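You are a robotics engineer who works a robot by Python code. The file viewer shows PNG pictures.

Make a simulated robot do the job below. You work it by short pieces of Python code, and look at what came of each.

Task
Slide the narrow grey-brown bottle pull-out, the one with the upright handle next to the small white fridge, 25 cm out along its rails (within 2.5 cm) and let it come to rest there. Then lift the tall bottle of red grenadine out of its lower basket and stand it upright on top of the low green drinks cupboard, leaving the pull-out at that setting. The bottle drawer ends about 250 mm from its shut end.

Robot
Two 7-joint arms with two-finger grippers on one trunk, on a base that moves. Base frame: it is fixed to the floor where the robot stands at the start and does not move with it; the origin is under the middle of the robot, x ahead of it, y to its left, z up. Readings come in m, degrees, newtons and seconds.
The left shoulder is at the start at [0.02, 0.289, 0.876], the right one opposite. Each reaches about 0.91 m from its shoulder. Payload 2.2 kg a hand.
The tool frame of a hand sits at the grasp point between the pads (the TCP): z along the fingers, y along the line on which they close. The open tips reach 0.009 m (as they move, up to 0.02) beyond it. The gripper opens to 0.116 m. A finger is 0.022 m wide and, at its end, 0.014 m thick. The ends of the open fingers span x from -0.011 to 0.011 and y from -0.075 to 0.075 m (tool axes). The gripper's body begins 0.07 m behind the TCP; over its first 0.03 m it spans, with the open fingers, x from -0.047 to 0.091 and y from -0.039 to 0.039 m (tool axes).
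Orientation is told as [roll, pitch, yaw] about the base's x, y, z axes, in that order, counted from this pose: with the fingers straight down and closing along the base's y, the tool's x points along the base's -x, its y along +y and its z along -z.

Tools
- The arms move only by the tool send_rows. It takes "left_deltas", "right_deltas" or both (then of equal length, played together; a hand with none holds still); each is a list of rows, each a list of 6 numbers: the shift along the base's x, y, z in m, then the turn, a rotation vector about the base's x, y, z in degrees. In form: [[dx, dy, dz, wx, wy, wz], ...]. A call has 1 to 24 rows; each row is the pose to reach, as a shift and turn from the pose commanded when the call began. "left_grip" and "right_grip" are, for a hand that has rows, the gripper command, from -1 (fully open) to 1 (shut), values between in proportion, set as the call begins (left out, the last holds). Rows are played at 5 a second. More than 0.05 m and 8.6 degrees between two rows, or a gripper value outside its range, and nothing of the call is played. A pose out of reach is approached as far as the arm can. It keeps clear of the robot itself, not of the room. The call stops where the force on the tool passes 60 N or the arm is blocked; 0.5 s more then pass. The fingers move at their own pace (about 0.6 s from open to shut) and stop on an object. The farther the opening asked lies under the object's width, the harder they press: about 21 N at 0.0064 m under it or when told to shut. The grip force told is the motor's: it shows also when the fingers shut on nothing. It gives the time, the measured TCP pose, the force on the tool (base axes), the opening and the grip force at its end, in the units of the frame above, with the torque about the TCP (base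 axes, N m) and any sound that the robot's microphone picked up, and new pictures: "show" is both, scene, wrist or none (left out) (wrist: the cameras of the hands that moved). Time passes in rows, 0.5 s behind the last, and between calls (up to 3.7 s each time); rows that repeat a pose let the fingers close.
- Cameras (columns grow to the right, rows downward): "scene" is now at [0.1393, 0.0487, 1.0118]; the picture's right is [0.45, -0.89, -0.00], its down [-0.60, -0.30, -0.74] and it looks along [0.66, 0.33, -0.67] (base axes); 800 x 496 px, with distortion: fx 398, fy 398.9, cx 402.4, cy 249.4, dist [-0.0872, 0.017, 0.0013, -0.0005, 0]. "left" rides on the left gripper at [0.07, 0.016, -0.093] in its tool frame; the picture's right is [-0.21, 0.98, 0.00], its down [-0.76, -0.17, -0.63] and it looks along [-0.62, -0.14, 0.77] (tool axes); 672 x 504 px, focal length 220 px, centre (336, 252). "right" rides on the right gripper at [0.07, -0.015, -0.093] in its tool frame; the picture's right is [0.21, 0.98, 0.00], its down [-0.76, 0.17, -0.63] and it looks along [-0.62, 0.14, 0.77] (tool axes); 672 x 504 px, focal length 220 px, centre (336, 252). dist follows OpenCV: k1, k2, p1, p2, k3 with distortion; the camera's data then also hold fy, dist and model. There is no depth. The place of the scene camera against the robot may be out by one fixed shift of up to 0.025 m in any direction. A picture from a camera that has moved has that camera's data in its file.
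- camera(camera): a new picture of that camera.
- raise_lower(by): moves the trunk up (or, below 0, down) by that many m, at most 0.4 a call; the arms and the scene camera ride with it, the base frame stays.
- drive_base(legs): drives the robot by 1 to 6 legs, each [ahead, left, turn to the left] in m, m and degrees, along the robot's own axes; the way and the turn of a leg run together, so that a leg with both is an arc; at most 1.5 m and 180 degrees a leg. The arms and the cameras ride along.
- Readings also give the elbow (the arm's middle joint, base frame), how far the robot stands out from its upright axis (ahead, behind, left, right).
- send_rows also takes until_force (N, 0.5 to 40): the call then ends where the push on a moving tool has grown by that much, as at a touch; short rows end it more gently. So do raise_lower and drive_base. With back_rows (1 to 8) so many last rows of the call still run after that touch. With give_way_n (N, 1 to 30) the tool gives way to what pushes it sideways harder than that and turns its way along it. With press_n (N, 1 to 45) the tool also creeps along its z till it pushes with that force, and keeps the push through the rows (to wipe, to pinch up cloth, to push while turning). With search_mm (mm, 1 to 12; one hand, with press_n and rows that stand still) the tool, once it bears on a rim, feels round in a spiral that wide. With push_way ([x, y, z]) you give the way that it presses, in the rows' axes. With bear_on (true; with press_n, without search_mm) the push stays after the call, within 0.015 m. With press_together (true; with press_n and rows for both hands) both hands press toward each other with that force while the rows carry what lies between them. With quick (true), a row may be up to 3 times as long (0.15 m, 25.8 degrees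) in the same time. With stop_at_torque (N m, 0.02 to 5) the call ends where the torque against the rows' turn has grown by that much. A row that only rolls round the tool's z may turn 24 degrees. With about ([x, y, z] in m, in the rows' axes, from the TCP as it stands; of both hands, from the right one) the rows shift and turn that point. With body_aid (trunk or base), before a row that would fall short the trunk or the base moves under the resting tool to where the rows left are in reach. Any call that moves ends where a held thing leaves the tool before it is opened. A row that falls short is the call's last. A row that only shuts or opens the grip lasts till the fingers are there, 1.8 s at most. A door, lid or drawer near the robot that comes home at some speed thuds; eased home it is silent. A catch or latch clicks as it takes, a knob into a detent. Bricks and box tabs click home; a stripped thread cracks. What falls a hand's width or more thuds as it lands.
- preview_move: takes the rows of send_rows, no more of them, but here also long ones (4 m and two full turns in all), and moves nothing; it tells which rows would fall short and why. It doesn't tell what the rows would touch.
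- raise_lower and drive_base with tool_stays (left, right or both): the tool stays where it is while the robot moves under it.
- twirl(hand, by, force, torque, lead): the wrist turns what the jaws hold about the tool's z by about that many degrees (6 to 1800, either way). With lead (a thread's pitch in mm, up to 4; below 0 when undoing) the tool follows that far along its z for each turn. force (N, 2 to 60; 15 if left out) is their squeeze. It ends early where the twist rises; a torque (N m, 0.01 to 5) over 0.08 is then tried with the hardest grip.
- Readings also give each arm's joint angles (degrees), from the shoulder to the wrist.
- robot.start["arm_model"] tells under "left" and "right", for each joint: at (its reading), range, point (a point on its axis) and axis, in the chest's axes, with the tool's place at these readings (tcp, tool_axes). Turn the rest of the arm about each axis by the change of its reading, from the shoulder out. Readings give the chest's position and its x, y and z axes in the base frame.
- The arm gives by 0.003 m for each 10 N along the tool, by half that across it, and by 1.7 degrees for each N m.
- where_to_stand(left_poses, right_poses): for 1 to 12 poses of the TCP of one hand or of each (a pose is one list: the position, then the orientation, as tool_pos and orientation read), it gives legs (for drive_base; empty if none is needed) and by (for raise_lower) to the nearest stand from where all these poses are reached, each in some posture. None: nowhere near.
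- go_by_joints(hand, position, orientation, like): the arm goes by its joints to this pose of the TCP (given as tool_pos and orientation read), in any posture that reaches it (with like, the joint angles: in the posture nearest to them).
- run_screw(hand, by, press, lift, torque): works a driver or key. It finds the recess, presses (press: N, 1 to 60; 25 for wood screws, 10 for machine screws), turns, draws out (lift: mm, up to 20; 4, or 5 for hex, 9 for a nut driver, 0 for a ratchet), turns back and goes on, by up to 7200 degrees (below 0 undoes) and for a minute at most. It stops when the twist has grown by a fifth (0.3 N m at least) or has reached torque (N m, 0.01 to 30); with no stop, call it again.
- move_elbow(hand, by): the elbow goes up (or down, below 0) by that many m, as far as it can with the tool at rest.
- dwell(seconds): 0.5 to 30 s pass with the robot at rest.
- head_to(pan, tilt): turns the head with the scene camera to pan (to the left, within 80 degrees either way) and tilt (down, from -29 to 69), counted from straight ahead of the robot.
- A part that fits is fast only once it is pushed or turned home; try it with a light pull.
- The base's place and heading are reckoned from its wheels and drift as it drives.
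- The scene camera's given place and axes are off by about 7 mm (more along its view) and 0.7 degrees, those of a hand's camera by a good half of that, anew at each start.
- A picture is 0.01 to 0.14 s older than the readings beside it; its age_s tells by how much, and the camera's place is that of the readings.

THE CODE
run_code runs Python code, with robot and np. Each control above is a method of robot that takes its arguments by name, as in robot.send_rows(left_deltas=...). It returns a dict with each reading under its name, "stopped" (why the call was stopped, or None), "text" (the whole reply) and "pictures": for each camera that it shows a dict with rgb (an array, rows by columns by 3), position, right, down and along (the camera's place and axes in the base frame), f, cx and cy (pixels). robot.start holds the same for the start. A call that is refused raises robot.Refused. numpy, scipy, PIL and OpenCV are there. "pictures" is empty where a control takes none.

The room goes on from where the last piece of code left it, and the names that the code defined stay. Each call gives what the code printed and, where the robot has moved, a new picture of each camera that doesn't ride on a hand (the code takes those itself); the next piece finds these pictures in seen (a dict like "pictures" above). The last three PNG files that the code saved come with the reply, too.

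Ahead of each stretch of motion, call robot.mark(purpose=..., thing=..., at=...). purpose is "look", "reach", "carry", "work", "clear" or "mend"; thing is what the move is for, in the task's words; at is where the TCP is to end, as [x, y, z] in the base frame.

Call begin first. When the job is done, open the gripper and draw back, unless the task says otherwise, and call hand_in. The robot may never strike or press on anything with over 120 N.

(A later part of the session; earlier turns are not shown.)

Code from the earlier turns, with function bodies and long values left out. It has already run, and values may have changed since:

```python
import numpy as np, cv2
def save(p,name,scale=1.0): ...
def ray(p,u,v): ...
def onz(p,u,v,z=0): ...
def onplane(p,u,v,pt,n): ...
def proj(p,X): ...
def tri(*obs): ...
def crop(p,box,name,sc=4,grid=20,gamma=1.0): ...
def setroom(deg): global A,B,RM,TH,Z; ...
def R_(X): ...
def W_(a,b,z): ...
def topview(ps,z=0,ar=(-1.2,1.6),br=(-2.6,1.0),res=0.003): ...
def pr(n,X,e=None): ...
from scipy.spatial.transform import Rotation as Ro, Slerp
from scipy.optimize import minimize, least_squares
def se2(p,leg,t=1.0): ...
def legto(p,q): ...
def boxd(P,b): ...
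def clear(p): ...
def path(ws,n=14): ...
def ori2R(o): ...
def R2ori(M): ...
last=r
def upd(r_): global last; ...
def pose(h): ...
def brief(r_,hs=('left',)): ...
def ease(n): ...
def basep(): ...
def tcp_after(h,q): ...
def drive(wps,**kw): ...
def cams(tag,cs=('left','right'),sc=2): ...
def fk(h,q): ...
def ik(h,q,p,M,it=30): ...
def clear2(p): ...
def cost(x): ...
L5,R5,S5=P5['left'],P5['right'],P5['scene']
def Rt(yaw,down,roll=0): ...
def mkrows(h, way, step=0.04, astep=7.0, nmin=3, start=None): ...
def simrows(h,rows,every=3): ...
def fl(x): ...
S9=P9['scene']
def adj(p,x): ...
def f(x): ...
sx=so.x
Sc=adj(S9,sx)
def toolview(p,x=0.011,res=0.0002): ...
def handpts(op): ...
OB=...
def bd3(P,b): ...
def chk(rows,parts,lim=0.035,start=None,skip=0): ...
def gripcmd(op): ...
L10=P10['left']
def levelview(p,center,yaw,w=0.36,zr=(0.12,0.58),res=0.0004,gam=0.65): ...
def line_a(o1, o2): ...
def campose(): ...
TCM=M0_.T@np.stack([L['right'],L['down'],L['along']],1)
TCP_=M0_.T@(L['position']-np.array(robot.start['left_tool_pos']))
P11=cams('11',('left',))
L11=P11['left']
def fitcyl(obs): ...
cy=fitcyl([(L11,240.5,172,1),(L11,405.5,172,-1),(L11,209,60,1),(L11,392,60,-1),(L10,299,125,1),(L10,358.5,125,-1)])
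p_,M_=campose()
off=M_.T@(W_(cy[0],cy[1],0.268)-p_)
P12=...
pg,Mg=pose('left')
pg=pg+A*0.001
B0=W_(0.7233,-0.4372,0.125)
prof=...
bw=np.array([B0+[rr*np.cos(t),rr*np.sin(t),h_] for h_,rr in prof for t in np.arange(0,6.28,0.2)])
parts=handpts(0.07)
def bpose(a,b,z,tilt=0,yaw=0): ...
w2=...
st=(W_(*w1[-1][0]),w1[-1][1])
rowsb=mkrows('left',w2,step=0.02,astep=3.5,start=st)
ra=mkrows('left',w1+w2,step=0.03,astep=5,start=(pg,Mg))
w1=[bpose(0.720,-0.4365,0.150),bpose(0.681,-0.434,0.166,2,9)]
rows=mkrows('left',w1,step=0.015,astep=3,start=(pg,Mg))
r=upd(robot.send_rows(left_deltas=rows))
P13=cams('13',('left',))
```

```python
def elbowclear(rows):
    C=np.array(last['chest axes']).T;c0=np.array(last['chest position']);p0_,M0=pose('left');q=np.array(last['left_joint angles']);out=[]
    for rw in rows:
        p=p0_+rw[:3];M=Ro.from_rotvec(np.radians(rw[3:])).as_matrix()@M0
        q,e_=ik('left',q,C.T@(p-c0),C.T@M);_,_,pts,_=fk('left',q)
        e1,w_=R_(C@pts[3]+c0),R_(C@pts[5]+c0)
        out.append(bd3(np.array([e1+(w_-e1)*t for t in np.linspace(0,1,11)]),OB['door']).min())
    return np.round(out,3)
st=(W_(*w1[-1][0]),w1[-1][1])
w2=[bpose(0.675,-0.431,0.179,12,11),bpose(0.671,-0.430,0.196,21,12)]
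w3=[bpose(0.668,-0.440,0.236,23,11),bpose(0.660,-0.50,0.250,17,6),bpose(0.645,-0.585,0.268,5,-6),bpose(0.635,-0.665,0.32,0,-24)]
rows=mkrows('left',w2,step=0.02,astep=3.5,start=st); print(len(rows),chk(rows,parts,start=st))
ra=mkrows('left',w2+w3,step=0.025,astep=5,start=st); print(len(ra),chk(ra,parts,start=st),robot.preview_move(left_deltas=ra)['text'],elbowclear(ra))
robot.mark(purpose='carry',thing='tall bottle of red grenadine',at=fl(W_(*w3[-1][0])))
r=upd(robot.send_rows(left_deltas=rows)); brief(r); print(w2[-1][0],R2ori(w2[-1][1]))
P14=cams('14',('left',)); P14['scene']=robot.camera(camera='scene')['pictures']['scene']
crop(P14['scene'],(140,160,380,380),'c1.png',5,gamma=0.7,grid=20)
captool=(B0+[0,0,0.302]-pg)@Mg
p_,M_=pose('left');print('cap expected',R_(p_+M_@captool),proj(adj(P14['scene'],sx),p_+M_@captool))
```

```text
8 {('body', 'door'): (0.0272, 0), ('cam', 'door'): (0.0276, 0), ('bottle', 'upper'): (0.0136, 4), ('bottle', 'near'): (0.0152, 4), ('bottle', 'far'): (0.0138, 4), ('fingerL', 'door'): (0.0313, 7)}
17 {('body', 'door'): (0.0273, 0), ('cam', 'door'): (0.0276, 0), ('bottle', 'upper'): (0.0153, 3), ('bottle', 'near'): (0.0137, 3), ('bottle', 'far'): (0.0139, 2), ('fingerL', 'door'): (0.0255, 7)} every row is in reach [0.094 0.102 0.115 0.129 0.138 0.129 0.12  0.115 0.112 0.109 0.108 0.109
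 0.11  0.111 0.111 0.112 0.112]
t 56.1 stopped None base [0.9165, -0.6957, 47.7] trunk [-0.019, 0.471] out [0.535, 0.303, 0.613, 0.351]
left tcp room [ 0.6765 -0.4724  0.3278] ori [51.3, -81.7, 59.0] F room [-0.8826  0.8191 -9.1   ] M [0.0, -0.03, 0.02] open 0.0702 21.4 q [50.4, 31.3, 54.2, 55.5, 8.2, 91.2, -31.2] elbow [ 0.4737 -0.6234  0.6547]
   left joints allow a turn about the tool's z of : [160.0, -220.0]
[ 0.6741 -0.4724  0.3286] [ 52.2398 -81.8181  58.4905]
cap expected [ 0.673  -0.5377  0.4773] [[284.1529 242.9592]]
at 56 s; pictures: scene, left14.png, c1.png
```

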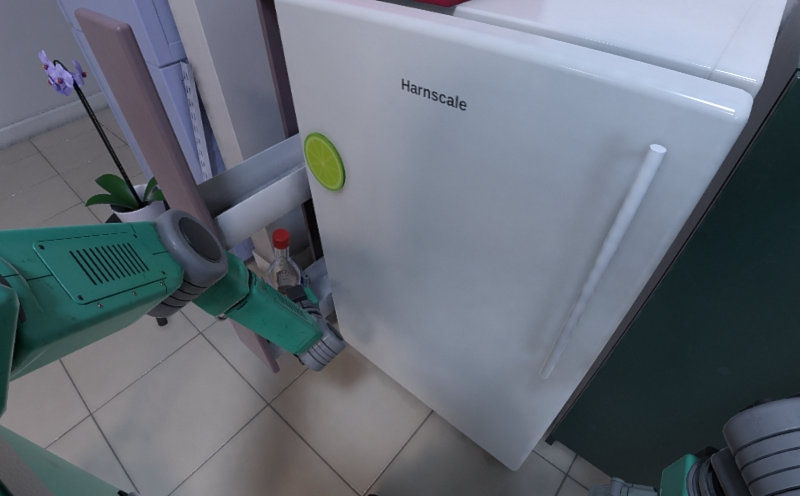

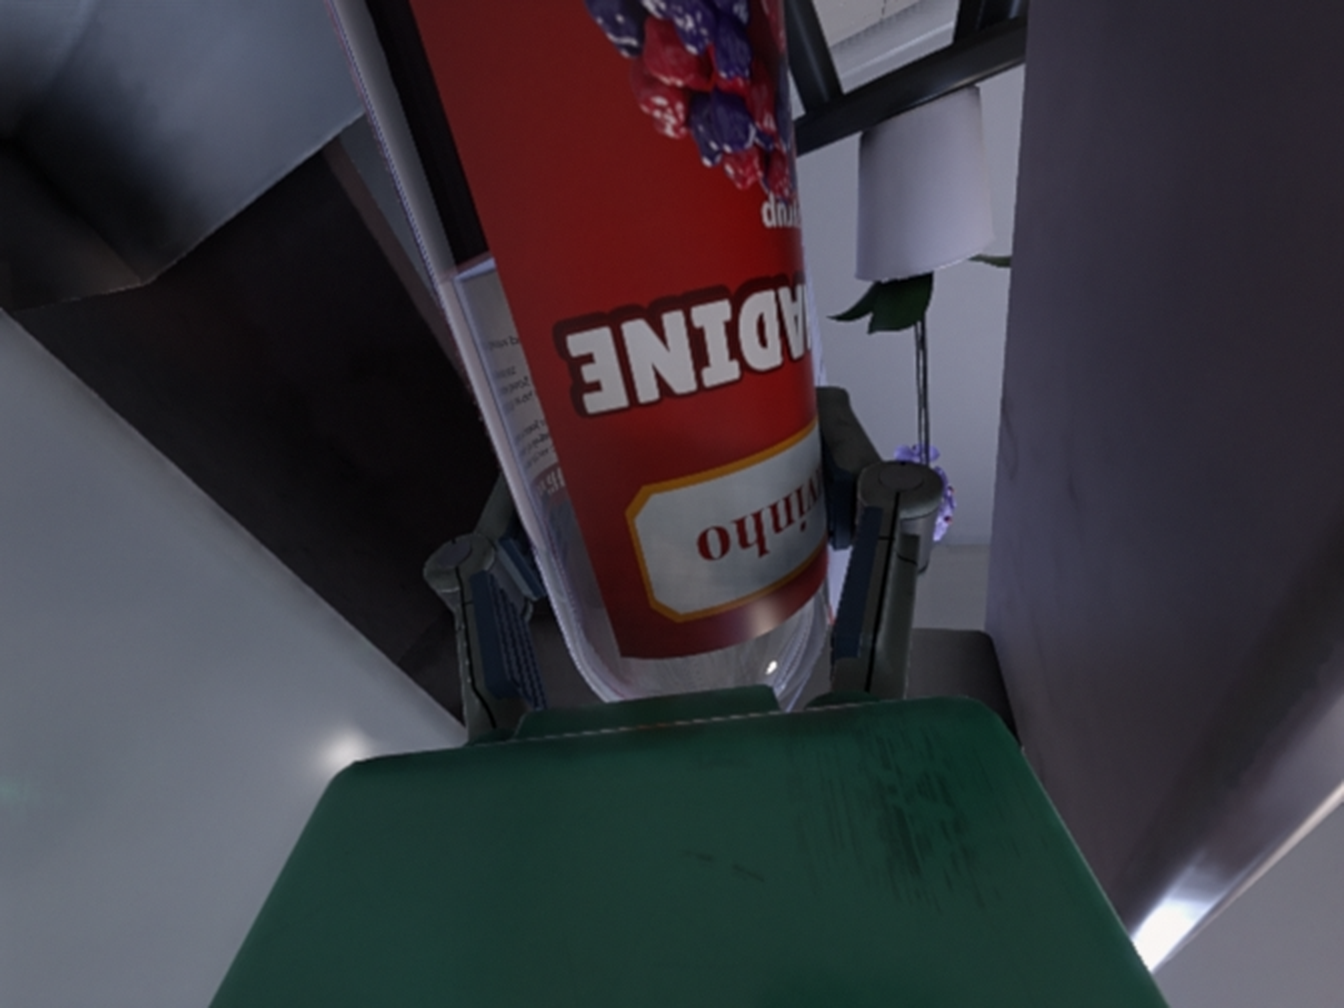

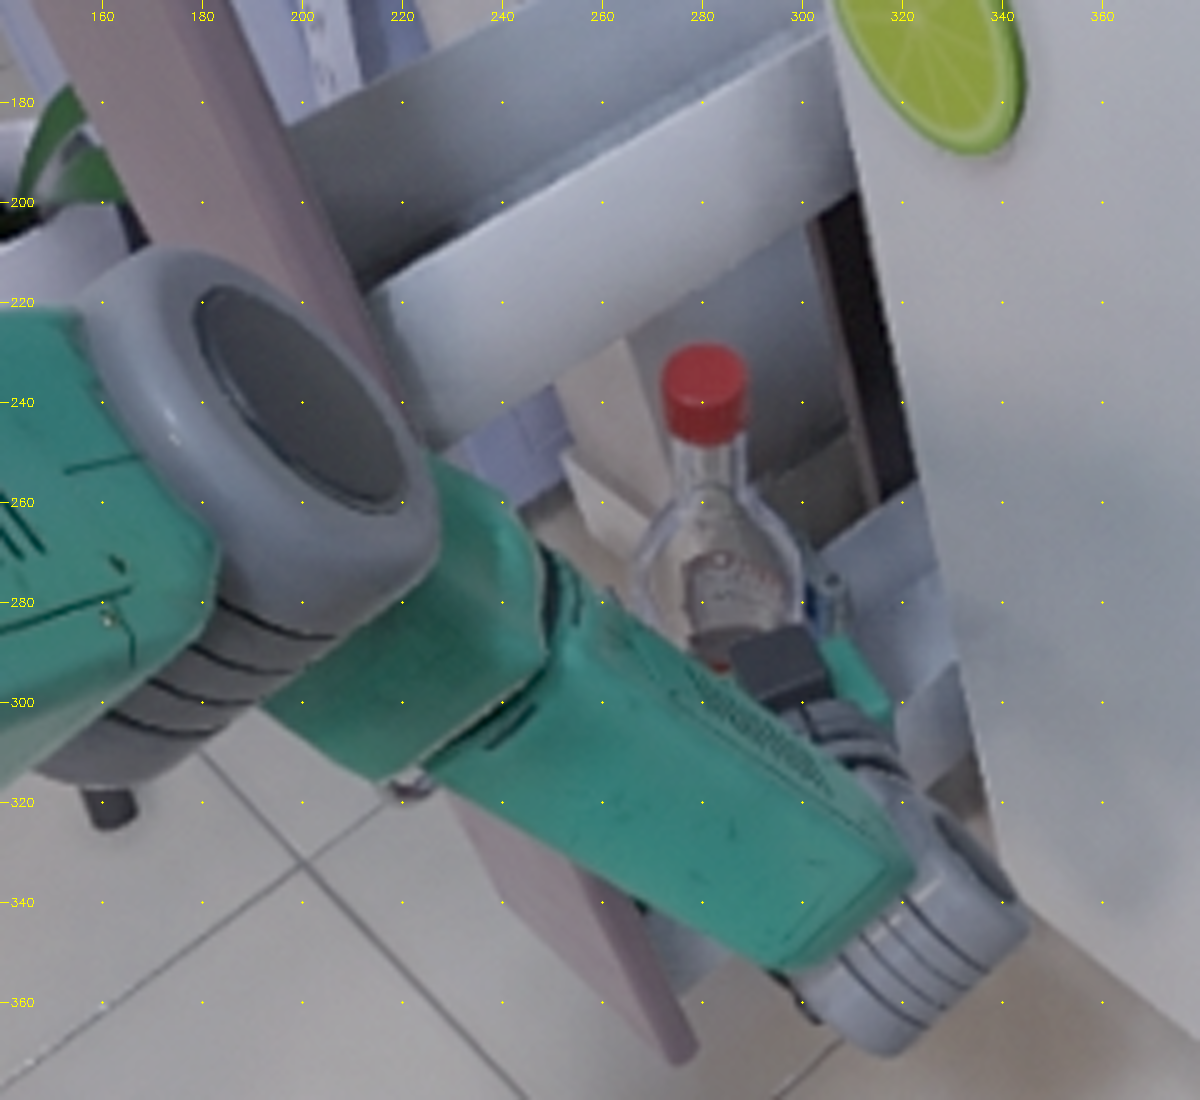

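```python
L12,L13,L14=P12['left'],P13['left'],P14['left']
tcam=dict(position=TCP_,right=TCM[:,0],down=TCM[:,1],along=TCM[:,2],f=220.4,cx=336.,cy=252.)
# label features -> 3D on the cylinder in picture 13, tracked into later pictures
ax0=Mg.T@Z; c0_=np.array([-0.0003,0.0030,-0.010])
def oncyl(u,v):
    o,r_=ray(tcam,u,v);Pm=np.eye(3)-np.outer(ax0,ax0);a=Pm@r_;b=Pm@(o-c0_)
    D=(a@b)**2-(a@a)*(b@b-0.0346**2)
    return None if D<0 else o+r_*(-(a@b)-np.sqrt(D))/(a@a)
def prep(p): return cv2.createCLAHE(2.0,(4,4)).apply(cv2.resize(cv2.cvtColor(p['rgb'],cv2.COLOR_RGB2GRAY),None,fx=2,fy=2,interpolation=cv2.INTER_CUBIC))
sift=cv2.SIFT_create(contrastThreshold=0.02)
mask=np.zeros((1008,1344),np.uint8);cv2.fillPoly(mask,[np.array([(470,0),(755,0),(818,570),(620,640)])],255)
k0,d0=sift.detectAndCompute(prep(L12),mask)
def inhand(p):
    m2=np.zeros((1008,1344),np.uint8);cv2.fillPoly(m2,[np.array([(300,0),(860,0),(830,680),(580,700)])],255)
    k1,d1=sift.detectAndCompute(prep(p),m2)
    ms=[m for m,n in cv2.BFMatcher().knnMatch(d0,d1,k=2) if m.distance<0.75*n.distance]
    X=[];U=[]
    for m in ms:
        x=oncyl(*(np.array(k0[m.queryIdx].pt)/2-0.25))
        if x is not None: X.append(x);U.append(np.array(k1[m.trainIdx].pt)/2-0.25)
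    X=np.array(X);U=np.array(U)
    f=lambda x:(proj(tcam,Ro.from_rotvec(x[:3]).apply(X-c0_)+c0_+x[3:])-U).ravel()
    s_=least_squares(f,np.zeros(6),loss='soft_l1',f_scale=1.0,x_scale=[1,1,1,.1,.1,.1]);s_=least_squares(f,s_.x,loss='cauchy',f_scale=0.5,x_scale=[1,1,1,.1,.1,.1])
    print('matches',len(X),'rot deg',np.degrees(s_.x[:3]),'shift',s_.x[3:],'med err',np.median(np.abs(s_.fun)))
    return s_.x
x13=inhand(L13);x14=inhand(L14)
def moved(X,x): return Ro.from_rotvec(x[:3]).apply(X-c0_)+c0_+x[3:]
bot0=(bw-pg)@Mg; basetool=(B0-pg)@Mg
p_,M_=pose('left');print('cap',R_(p_+M_@moved(captool,x14)),proj(adj(P14['scene'],sx),p_+M_@moved(captool,x14)),'base',R_(p_+M_@moved(basetool,x14)))
parts['bottle']=moved(bot0,x14);print(chk([[0]*6],parts))
```

```text
matches 232 rot deg [ 0.0225 -0.6231  0.0042] shift [-0.     -0.      0.0001] med err 0.12282580851749003
matches 165 rot deg [-0.006   8.5667 -0.1789] shift [ 0.0006 -0.     -0.0009] med err 0.1742116072324933
cap [ 0.68   -0.517   0.4831] [[279.5705 233.7026]] base [ 0.6665 -0.4507  0.1887]
{('fingerL', 'door'): (0.0336, 0), ('bottle', 'upper'): (0.014, 0), ('bottle', 'near'): (-0.0005, 0), ('bottle', 'far'): (0.0337, 0)}
at 56 s; pictures: none, as the robot has not moved
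```

```python
p_,M_=pose('left'); st=(W_(0.675,-0.4724,0.3282),M_)
Mt=Ro.from_rotvec(A*np.radians(1.5)).as_matrix()@M_
w3=[((0.674,-0.4765,0.372),Mt),((0.667,-0.53,0.390),Ro.from_rotvec(Z*np.radians(-4)).as_matrix()@M_),((0.650,-0.595,0.41),Rt(54,14)),((0.640,-0.66,0.46),Rt(35,16.4))]
rows=mkrows('left',w3,step=0.018,astep=4.5,start=st)
cl=chk(rows,parts,start=st,skip=3);ec=elbowclear(rows);pv=robot.preview_move(left_deltas=rows)['text']
print(len(rows),cl,pv,ec);simrows('left',rows)
for i in range(7): print(i,R_(rows[i][:3]),chk([rows[i],rows[i]],{'bottle':parts['bottle']},start=st,skip=1))
```

```text
17 {('fingerL', 'door'): (0.0278, 5), ('bottle', 'upper'): (0.012, 3), ('bottle', 'near'): (0.022, 3), ('fingerR', 'fridge'): (0.0326, 5)} every row is in reach [0.136 0.129 0.122 0.118 0.116 0.116 0.115 0.112 0.11  0.108 0.107 0.105
 0.103 0.101 0.099 0.098 0.097]
2 [ 0.676 -0.473  0.364] q [ 55.  35.  53.  64.   7.  96. -33.] elbow [ 0.476 -0.6    0.678] wrist [ 0.614 -0.67   0.378] 0.0
5 [ 0.671 -0.512  0.387] q [ 58.  37.  52.  76.   6. 103. -34.] elbow [ 0.479 -0.588  0.696] wrist [ 0.599 -0.706  0.404] 0.0
8 [ 0.66  -0.564  0.397] q [ 61.  39.  50.  90.   1. 105. -32.] elbow [ 0.476 -0.575  0.711] wrist [ 0.563 -0.744  0.432] 0.0
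11 [ 0.649 -0.607  0.417] q [ 64.  43.  46. 103.  -6. 105. -31.] elbow [ 0.47  -0.558  0.732] wrist [ 0.521 -0.762  0.469] 0.0
14 [ 0.643 -0.647  0.448] q [ 70.  44.  40. 114. -14. 105. -35.] elbow [ 0.472 -0.548  0.756] wrist [ 0.487 -0.772  0.505] 0.0
16 [ 0.641 -0.66   0.46 ] q [ 72.  45.  38. 117. -17. 104. -37.] elbow [ 0.472 -0.544  0.765] wrist [ 0.478 -0.774  0.518] 0.0001
0 [-0.      0.0006  0.0065] {('bottle', 'upper'): (0.0124, 1), ('bottle', 'near'): (0.0004, 1), ('bottle', 'far'): (0.033, 1)}
1 [-0.0002  0.0013  0.019 ] {('bottle', 'upper'): (0.0098, 1), ('bottle', 'near'): (0.0045, 1)}
2 [-0.0006 -0.0004  0.0358] {('bottle', 'upper'): (0.0093, 1), ('bottle', 'near'): (0.0184, 1)}
3 [-0.0014 -0.008   0.048 ] {('bottle', 'upper'): (0.0173, 1), ('bottle', 'near'): (0.03, 1)}
4 [-0.0029 -0.0218  0.0552] {('bottle', 'upper'): (0.027, 1)}
5 [-0.0051 -0.0395  0.0591] {}
6 [-0.0081 -0.0582  0.0619] {}
at 56 s; pictures: scene
```

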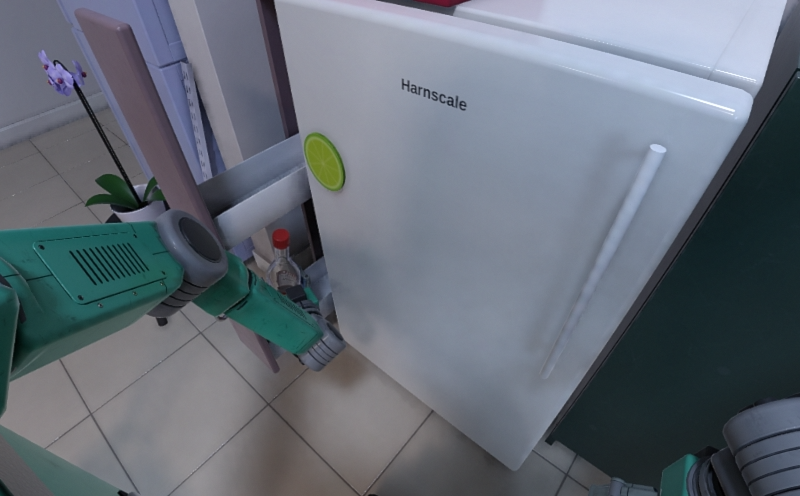

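```python
w3=[((0.6745,-0.4742,0.348),Ro.from_rotvec(A*np.radians(1.0)).as_matrix()@M_),((0.674,-0.479,0.372),Mt),((0.666,-0.53,0.388),Ro.from_rotvec(Z*np.radians(-4)).as_matrix()@M_),((0.646,-0.595,0.405),Rt(54,14)),((0.625,-0.66,0.43),Rt(35,16.4))]
rows=mkrows('left',w3,step=0.018,astep=4.5,start=st)
cl=chk(rows,parts,start=st,skip=1);ec=elbowclear(rows);pv=robot.preview_move(left_deltas=rows)['text']
print(len(rows),cl,pv,ec)
if pv=='every row is in reach' and ec.min()>0.105:
    robot.mark(purpose='carry',thing='tall bottle of red grenadine',at=fl(W_(*w3[-1][0])))
    r=upd(robot.send_rows(left_deltas=rows)); brief(r)
    P15=cams('15',('left',)); P15['scene']=robot.camera(camera='scene')['pictures']['scene']
    x15=inhand(P15['left']);p_,M_=pose('left');print('cap',R_(p_+M_@moved(captool,x15)),'base',R_(p_+M_@moved(basetool,x15)))
```

```text
16 {('fingerL', 'door'): (0.0275, 5), ('bottle', 'upper'): (0.0128, 2), ('bottle', 'near'): (0.0015, 1), ('bottle', 'far'): (0.0344, 1), ('fingerR', 'fridge'): (0.0332, 5)} every row is in reach [0.137 0.132 0.123 0.118 0.117 0.116 0.115 0.112 0.11  0.108 0.108 0.106
 0.105 0.103 0.102 0.102]
at 56 s; pictures: scene
```

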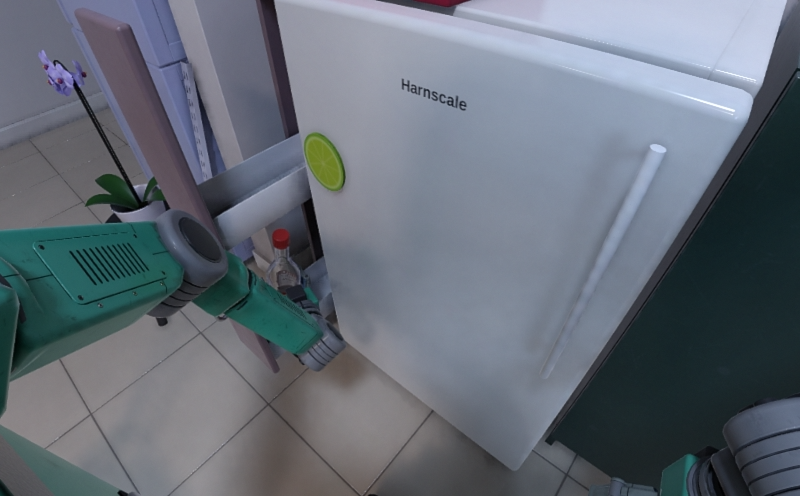

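```python
w3=w3[:3]+[((0.648,-0.59,0.396),Rt(56,13)),((0.628,-0.64,0.40),Rt(45,16.4))]
rows=mkrows('left',w3,step=0.018,astep=4.5,start=st)
cl=chk(rows,parts,start=st,skip=1);ec=elbowclear(rows);pv=robot.preview_move(left_deltas=rows)['text']
print(len(rows),cl,pv,ec)
if pv=='every row is in reach' and ec.min()>0.105:
    robot.mark(purpose='carry',thing='tall bottle of red grenadine',at=fl(W_(*w3[-1][0])))
    r=upd(robot.send_rows(left_deltas=rows)); brief(r)
    P15=cams('15',('left',)); P15['scene']=robot.camera(camera='scene')['pictures']['scene']
    x15=inhand(P15['left']);p_,M_=pose('left');print('cap',R_(p_+M_@moved(captool,x15)),'base',R_(p_+M_@moved(basetool,x15)))
```

```text
14 {('fingerL', 'door'): (0.0273, 5), ('bottle', 'upper'): (0.0127, 2), ('bottle', 'near'): (0.0018, 1), ('bottle', 'far'): (0.0345, 1), ('fingerR', 'fridge'): (0.0334, 5)} every row is in reach [0.137 0.131 0.123 0.118 0.116 0.116 0.115 0.112 0.111 0.11  0.109 0.109
 0.108 0.108]
t 59.2 stopped None base [0.9165, -0.6957, 47.7] trunk [-0.019, 0.471] out [0.453, 0.303, 0.598, 0.351]
left tcp room [ 0.6281 -0.6404  0.4013] ori [0.2, -73.7, 83.3] F room [-0.634  -0.6465 -9.8   ] M [0.1, -0.02, 0.01] open 0.0702 20.5 q [62.2, 41.3, 44.0, 106.4, -9.9, 106.5, -30.4] elbow [ 0.4703 -0.5687  0.7221]
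   left joints allow a turn about the tool's z of : [200.0, -250.0]
matches 162 rot deg [ 0.0485  9.1362 -0.1591] shift [ 0.0007 -0.     -0.0012] med err 0.19939961051814237
cap [ 0.6215 -0.6468  0.5626] base [ 0.6196 -0.6482  0.2606]
at 59 s; pictures: scene, left15.png
```

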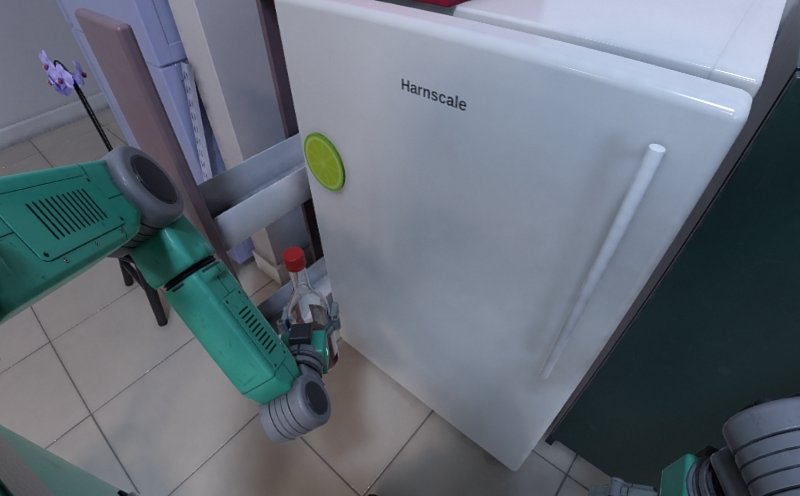

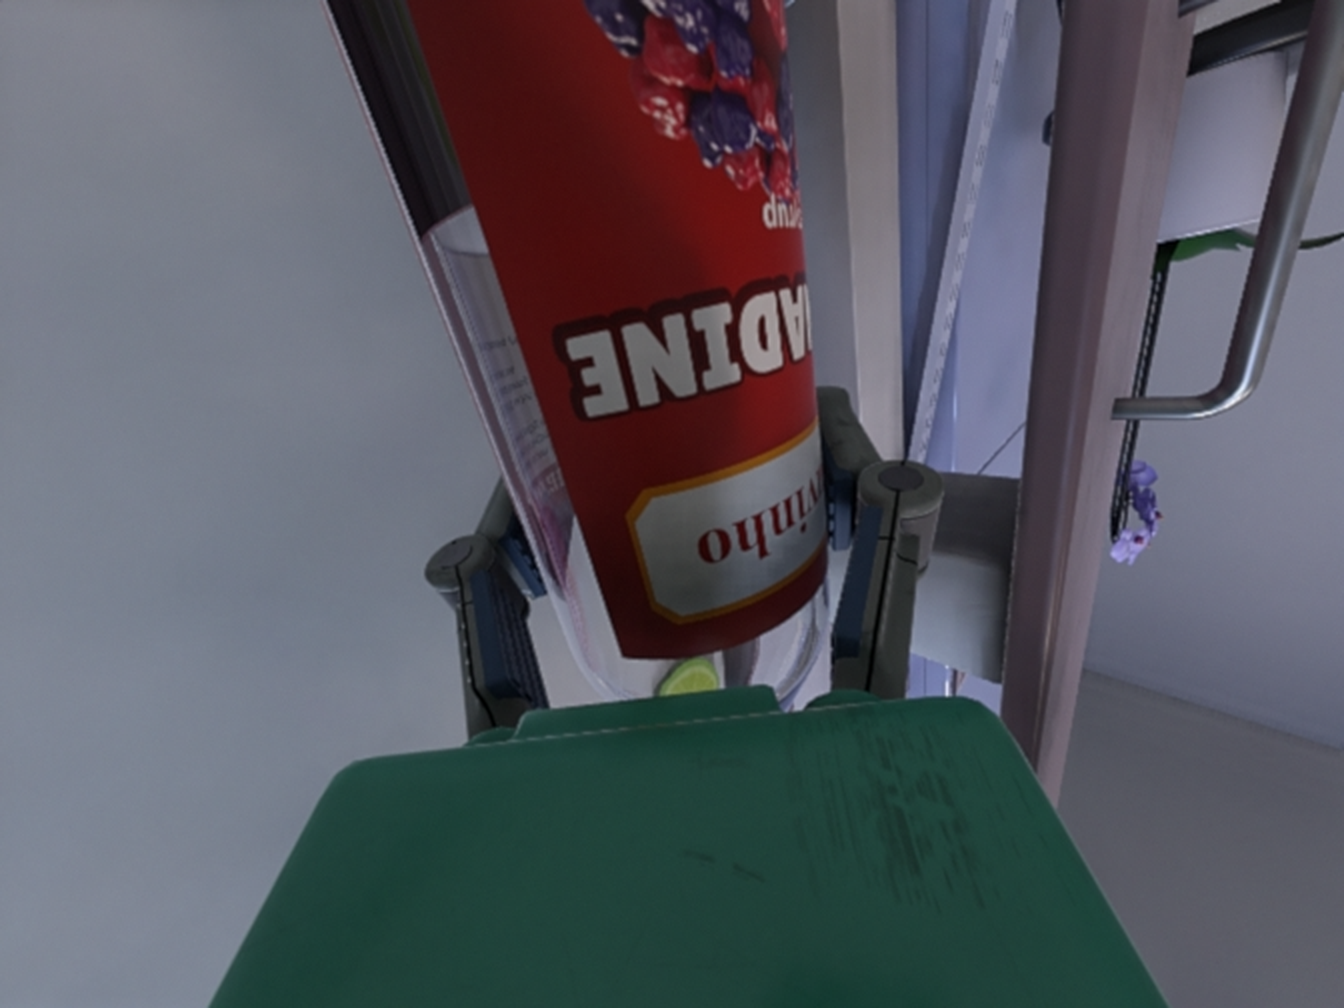

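```python
robot.mark(purpose='carry',thing='tall bottle of red grenadine',at=fl(W_(1.0,-1.215,1.027)))
r=upd(robot.raise_lower(by=0.4)); brief(r,('left','right'))
if r['stopped'] is None:
    r=upd(robot.head_to(pan=5,tilt=38))
P16=cams('16',('left','right'),1.5); P16['scene']=robot.camera(camera='scene')['pictures']['scene']; save(P16['scene'],'s16.png',2)
x16=inhand(P16['left'])
```

```text
t 64.7 stopped None base [0.9165, -0.6957, 47.7] trunk [-0.419, 0.071] out [0.454, 0.303, 0.601, 0.35]
left tcp room [ 0.6291 -0.6391  0.8011] ori [0.2, -73.7, 83.4] F room [-0.4274  0.5893 -8.7   ] M [0.11, 0.01, 0.0] open 0.0702 20.5 q [61.7, 41.5, 44.5, 106.4, -10.3, 106.5, -30.8] elbow [ 0.4683 -0.5665  1.1174]
right tcp room [ 0.6333 -1.2022  0.9088] ori [-0.1, 0.2, 47.5] F room [-0.4829 -0.1297  0.5   ] M [0.03, 0.0, -0.02] open 0.1144 0.0 q [118.9, -0.3, 27.4, 127.6, -103.2, -24.3, 118.6] elbow [ 0.6866 -1.3285  1.4273]
matches 161 rot deg [ 0.0832  9.3266 -0.1569] shift [ 0.0007 -0.     -0.001 ] med err 0.19755878332355792
at 66 s; pictures: scene, left16.png, right16.png, s16.png
```

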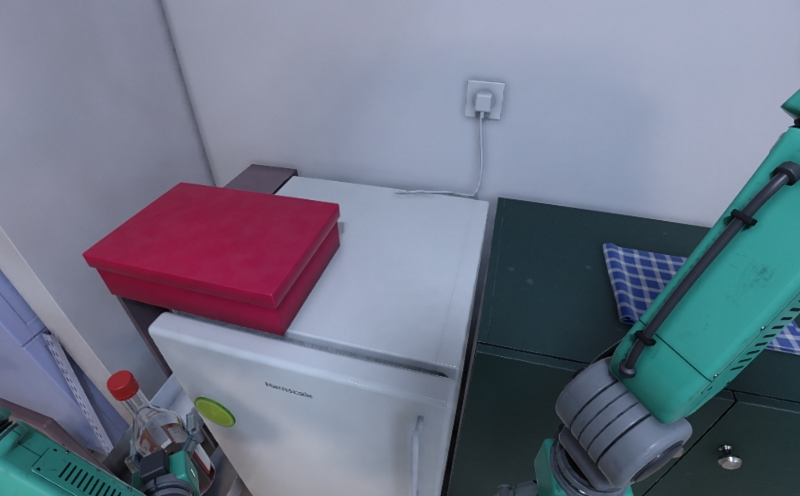

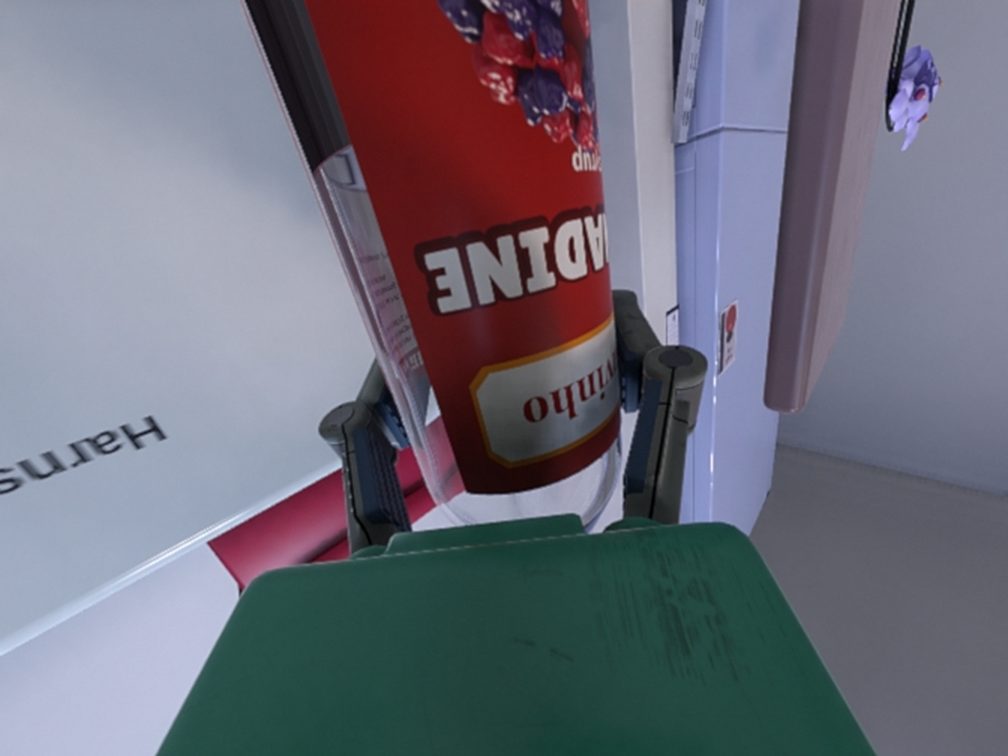

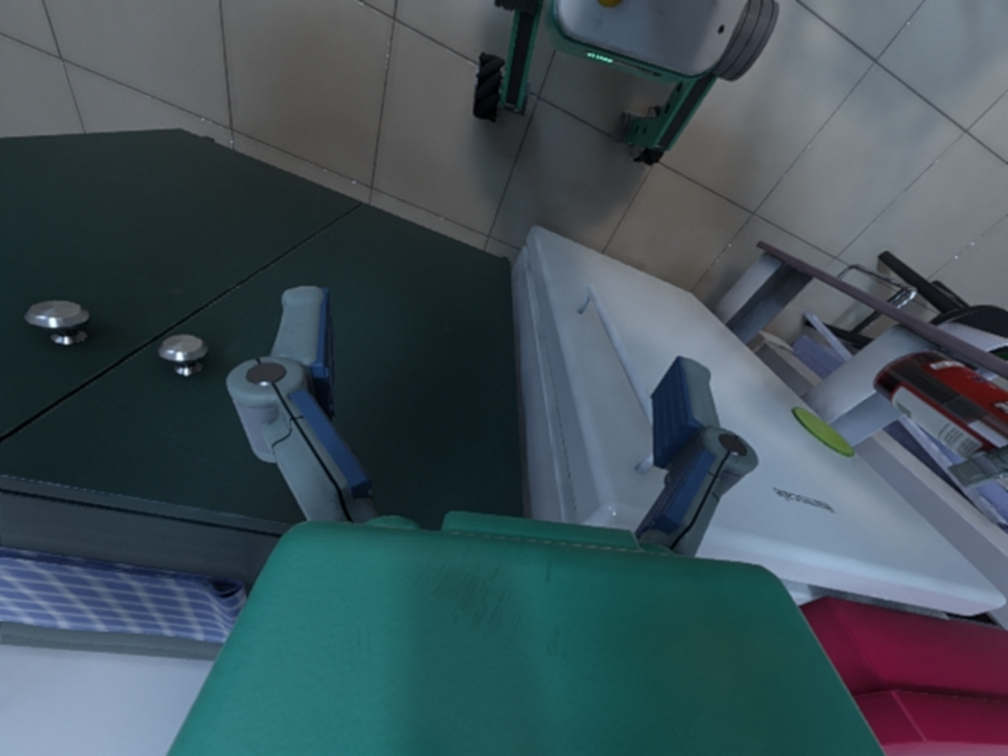

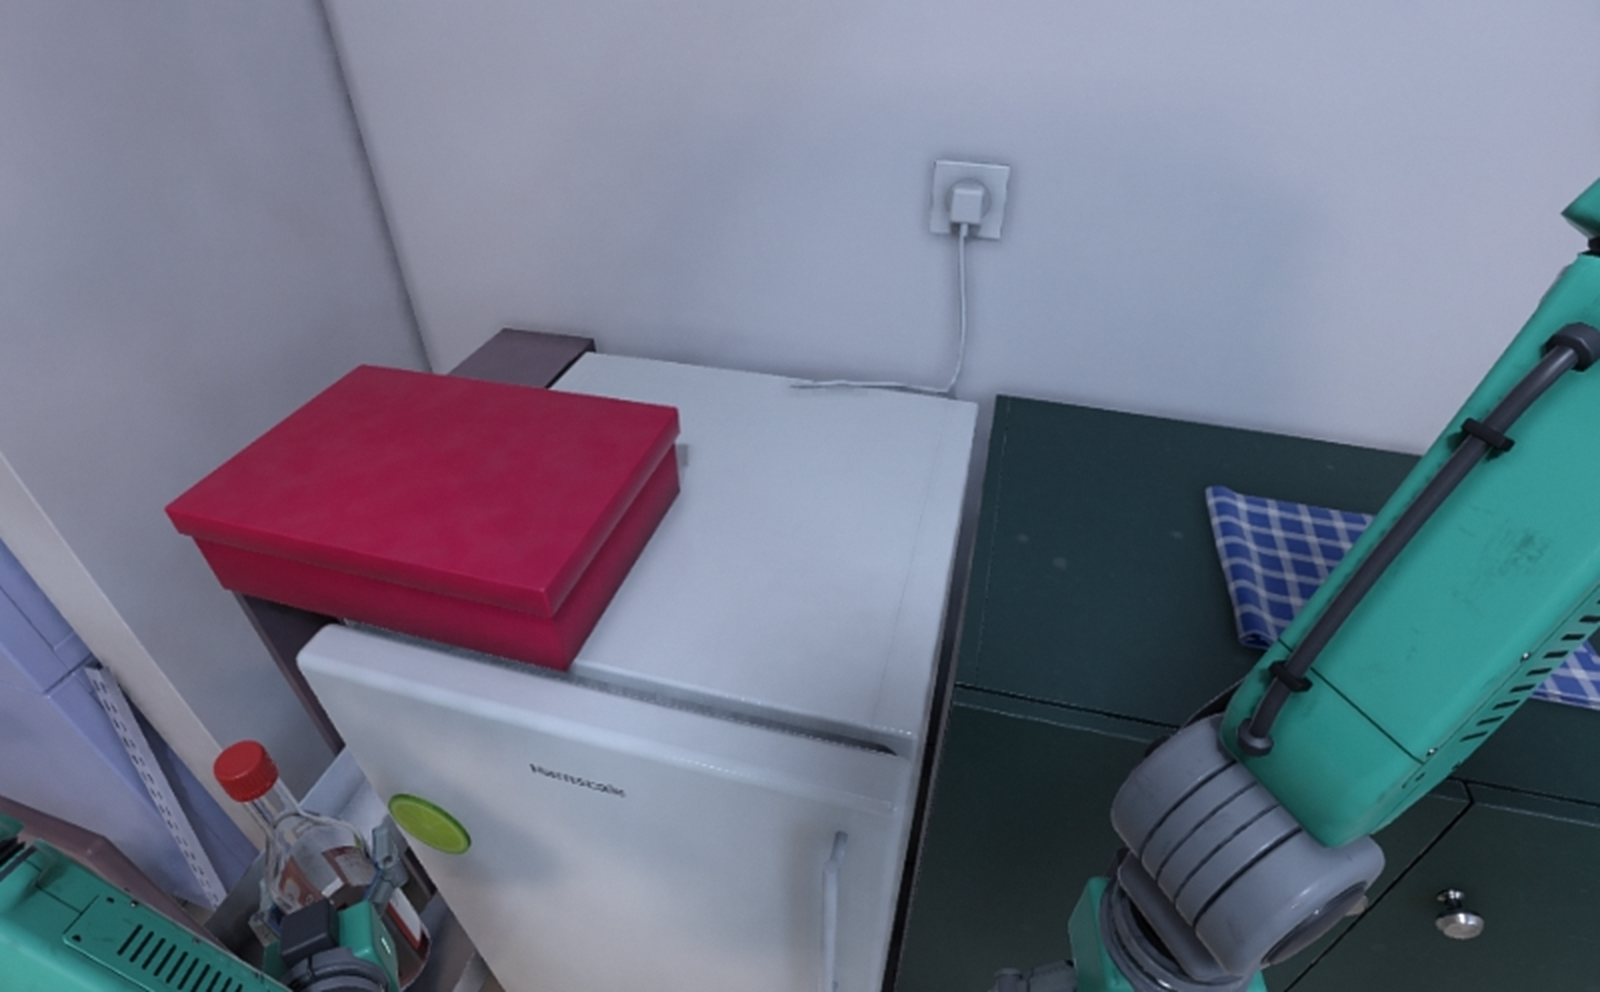

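```python
S16=P16['scene'];R16=P16['right']
def adjc(p):
    # same correction as fitted, with the turn carried in the camera's own axes
    M9=np.stack([S9[k] for k in ('right','down','along')],1);Mp=np.stack([p[k] for k in ('right','down','along')],1)
    return adj(p,np.r_[sx[:3],Mp@(M9.T@sx[3:])])
Sd=adjc(S16)
p_,M_=pose('left');print('cap',proj(Sd,p_+M_@moved(captool,x16)),proj(S16,p_+M_@moved(captool,x16)),'(seen 120,380)')
pr('door split top',*tri((Sd,735.5,400.5),(R16,0,293)));pr('knob',*tri((Sd,729.5,462),(R16,122,230)));pr('handle top',*tri((Sd,420.5,418),(R16,440,310)))
pr('corner',*tri((Sd,477.5,342),(adjc(S5),669,266))); pr('corner back',*tri((Sd,498,198),(adjc(S5),725,130)))
for z in (0.885,):
    for n,(u,v) in dict(gFL=(477.5,342),gBL=(498,198),clothF=(621,323),clothB=(603,244),boxBR=(283,335),boxBR2=(340,245),frFR=(455,395),split=(735.5,400.5)).items(): pr(n,onz(Sd,u,v,z))
pr('boxTR',onz(Sd,273,295,0.995))
OB['box']=(0.80,1.12,-0.80,-0.38,0.88,1.0);OB['green']=(0.88,1.4,-1.95,-1.09,0.05,0.887)
OB['rarm']=(0.57,0.75,-1.40,-1.15,1.0,1.5);OB['rhand']=(0.55,0.69,-1.28,-1.12,0.89,1.0)
parts['bottle']=moved(bot0,x16)
pit=25-9.3
way=[((0.655,-0.645,0.97),Rt(32,pit)),((0.70,-0.74,1.075),Rt(14,pit)),((0.765,-0.92,1.10),Rt(-10,pit)),((0.90,-1.11,1.095),Rt(-24,pit)),((1.015,-1.218,1.05),Rt(-28,pit))]
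rows=mkrows('left',way,step=0.046,astep=7);print(len(rows),max(np.linalg.norm(np.diff(np.array(rows)[:,:3],axis=0),axis=1)))
print(chk(rows,parts,lim=0.07));simrows('left',rows,2);print(robot.preview_move(left_deltas=rows[-24:])['text'])
```

```text
cap [[115.8302 379.4981]] [[118.4582 389.9714]] (seen 120,380)
door split top base [ 1.6202 -0.6327  0.8419] room [ 0.8845 -1.4976  0.8419] [0.005 0.005]
knob base [ 1.5711 -0.6455  0.748 ] room [ 0.838  -1.4774  0.748 ] [0.0327 0.0327]
handle top base [ 1.2117 -0.3413  0.8328] room [ 0.7429 -1.0163  0.8328] [0.0074 0.0074]
corner base [ 1.3643 -0.3071  0.8684] room [ 0.8841 -1.0835  0.8684] [0.0015 0.0015]
corner back base [ 1.747  -0.0029  0.8569] room [ 1.3729 -1.0803  0.8569] [0.0025 0.0025]
gFL base [ 1.353 -0.314  0.885] room [ 0.8709 -1.0819  0.885 ] 
gBL base [ 1.7082 -0.0303  0.885 ] room [ 1.3256 -1.0779  0.885 ] 
clothF base [ 1.5741 -0.436   0.885 ] room [ 0.9697 -1.3143  0.885 ] 
clothB base [ 1.7487 -0.294   0.885 ] room [ 1.1948 -1.3104  0.885 ] 
boxBR base [ 1.1103 -0.1137  0.885 ] room [ 0.8036 -0.7746  0.885 ] 
boxBR2 base [1.3046 0.0397 0.885 ] room [ 1.0511 -0.7738  0.885 ] 
frFR base [ 1.2611 -0.3621  0.885 ] room [ 0.769 -1.063  0.885] 
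split base [ 1.5727 -0.623   0.885 ] room [ 0.8532 -1.4607  0.885 ] 
boxTR base [ 1.1089 -0.1362  0.995 ] room [ 0.7886 -0.7914  0.995 ] 
22 0.04685875391502267
{('fingerR', 'fridge'): (0.07, 2), ('bottle', 'fridge'): (0.05, 7), ('bottle', 'box'): (0.0506, 9), ('body', 'rarm'): (0.0445, 18), ('wrist', 'rarm'): (0.0194, 20), ('bottle', 'green'): (0.0221, 21)}
1 [ 0.634 -0.634  0.848] q [ 69.  46.  42. 114. -13. 105. -35.] elbow [ 0.464 -0.542  1.155] wrist [ 0.486 -0.768  0.906] 0.0
3 [ 0.648 -0.636  0.938] q [ 83.  55.  36. 128. -18. 101. -44.] elbow [ 0.438 -0.506  1.224] wrist [ 0.483 -0.75   0.995] 0.0
5 [ 0.671 -0.672  1.018] q [ 97.  59.  35. 139. -17.  94. -54.] elbow [ 0.42  -0.493  1.273] wrist [ 0.49  -0.757  1.074] 0.0
7 [ 0.7   -0.739  1.075] q [104.  55.  39. 143. -11.  88. -60.] elbow [ 0.444 -0.507  1.307] wrist [ 0.506 -0.788  1.131] 0.0
9 [ 0.728 -0.822  1.097] q [105.  45.  45. 142.  -7.  84. -61.] elbow [ 0.495 -0.544  1.326] wrist [ 0.528 -0.832  1.153] 0.0
11 [ 0.76  -0.909  1.1  ] q [104.  34.  50. 136.  -5.  77. -62.] elbow [ 0.543 -0.593  1.333] wrist [ 0.562 -0.879  1.156] 0.0
13 [ 0.804 -0.99   1.102] q [103.  23.  55. 125.  -1.  70. -62.] elbow [ 0.584 -0.653  1.334] wrist [ 0.611 -0.939  1.158] 0.0
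15 [ 0.858 -1.063  1.101] q [101.  13.  58. 110.   2.  60. -63.] elbow [ 0.61  -0.71   1.329] wrist [ 0.671 -0.994  1.158] 0.0
17 [ 0.919 -1.129  1.09 ] q [ 98.   3.  60.  91.   2.  47. -64.] elbow [ 0.628 -0.771  1.308] wrist [ 0.737 -1.046  1.146] 0.0
19 [ 0.983 -1.189  1.065] q [ 91.  -9.  60.  66.   2.  34. -65.] elbow [ 0.633 -0.847  1.267] wrist [ 0.804 -1.099  1.121] 0.0
21 [ 1.015 -1.218  1.05 ] q [ 86. -17.  59.  48.   2.  24. -65.] elbow [ 0.624 -0.898  1.235] wrist [ 0.839 -1.124  1.106] 0.0
every row is in reach
at 66 s; pictures: scene
```

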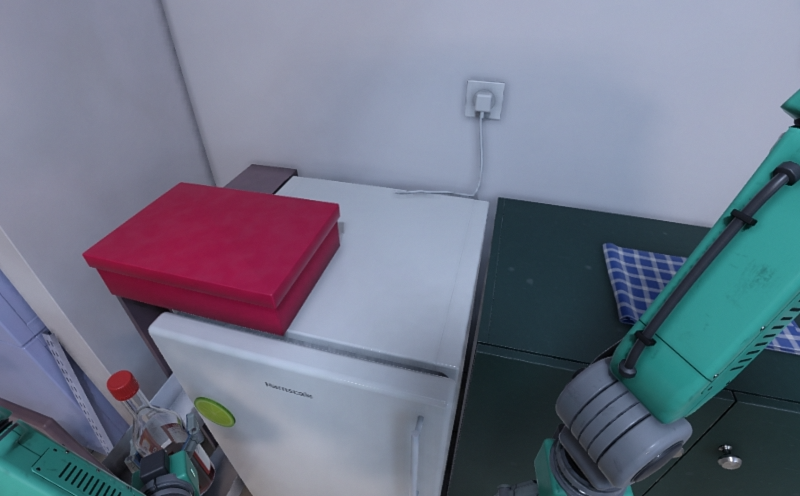

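```python
way=[((0.655,-0.66,0.94),Rt(32,pit)),((0.70,-0.765,1.045),Rt(12,pit)),((0.77,-0.925,1.085),Rt(-10,pit)),((0.90,-1.10,1.08),Rt(-23,pit)),((1.009,-1.205,1.043),Rt(-27,pit))]
rows=mkrows('left',way,step=0.041,astep=7);pv=robot.preview_move(left_deltas=rows)['text'];print(len(rows),pv,chk(rows,parts,lim=0.07))
if pv=='every row is in reach':
    robot.mark(purpose='carry',thing='tall bottle of red grenadine',at=fl(W_(1.009,-1.205,1.018)))
    r=upd(robot.send_rows(left_deltas=rows)); brief(r)
    P17=cams('17',('left',),1.5); P17['scene']=robot.camera(camera='scene')['pictures']['scene']; crop(P17['scene'],(380,100,680,400),'c1.png',4,gamma=0.7)
    x17=inhand(P17['left']);p_,M_=pose('left');print('cap',R_(p_+M_@moved(captool,x17)),'base',R_(p_+M_@moved(basetool,x17)))
```

```text
23 every row is in reach {('fingerR', 'fridge'): (0.0661, 3), ('bottle', 'fridge'): (0.0336, 8), ('bottle', 'box'): (0.0546, 10), ('bottle', 'green'): (0.0151, 22), ('body', 'rarm'): (0.0492, 19), ('wrist', 'rarm'): (0.0222, 22)}
t 71.7 stopped None base [0.9164, -0.6957, 47.7] trunk [-0.419, 0.071] out [0.735, 0.299, 0.355, 0.356]
left tcp room [ 1.0077 -1.2058  1.0423] ori [-1.1, -74.1, 11.5] F room [  0.2745   0.6743 -10.3   ] M [-0.01, -0.1, 0.0] open 0.0702 20.9 q [87.7, -12.9, 58.4, 55.6, -0.6, 28.4, -62.1] elbow [ 0.6264 -0.8749  1.247 ]
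   left joints allow a turn about the tool's z of : [60.0, -170.0]
matches 154 rot deg [ 0.0948  9.0268 -0.1484] shift [ 0.0008 -0.0001 -0.0011] med err 0.1902365076613819
cap [ 0.9989 -1.1999  1.2034] base [ 0.9985 -1.2015  0.9014]
at 72 s; pictures: scene, left17.png, c1.png
```

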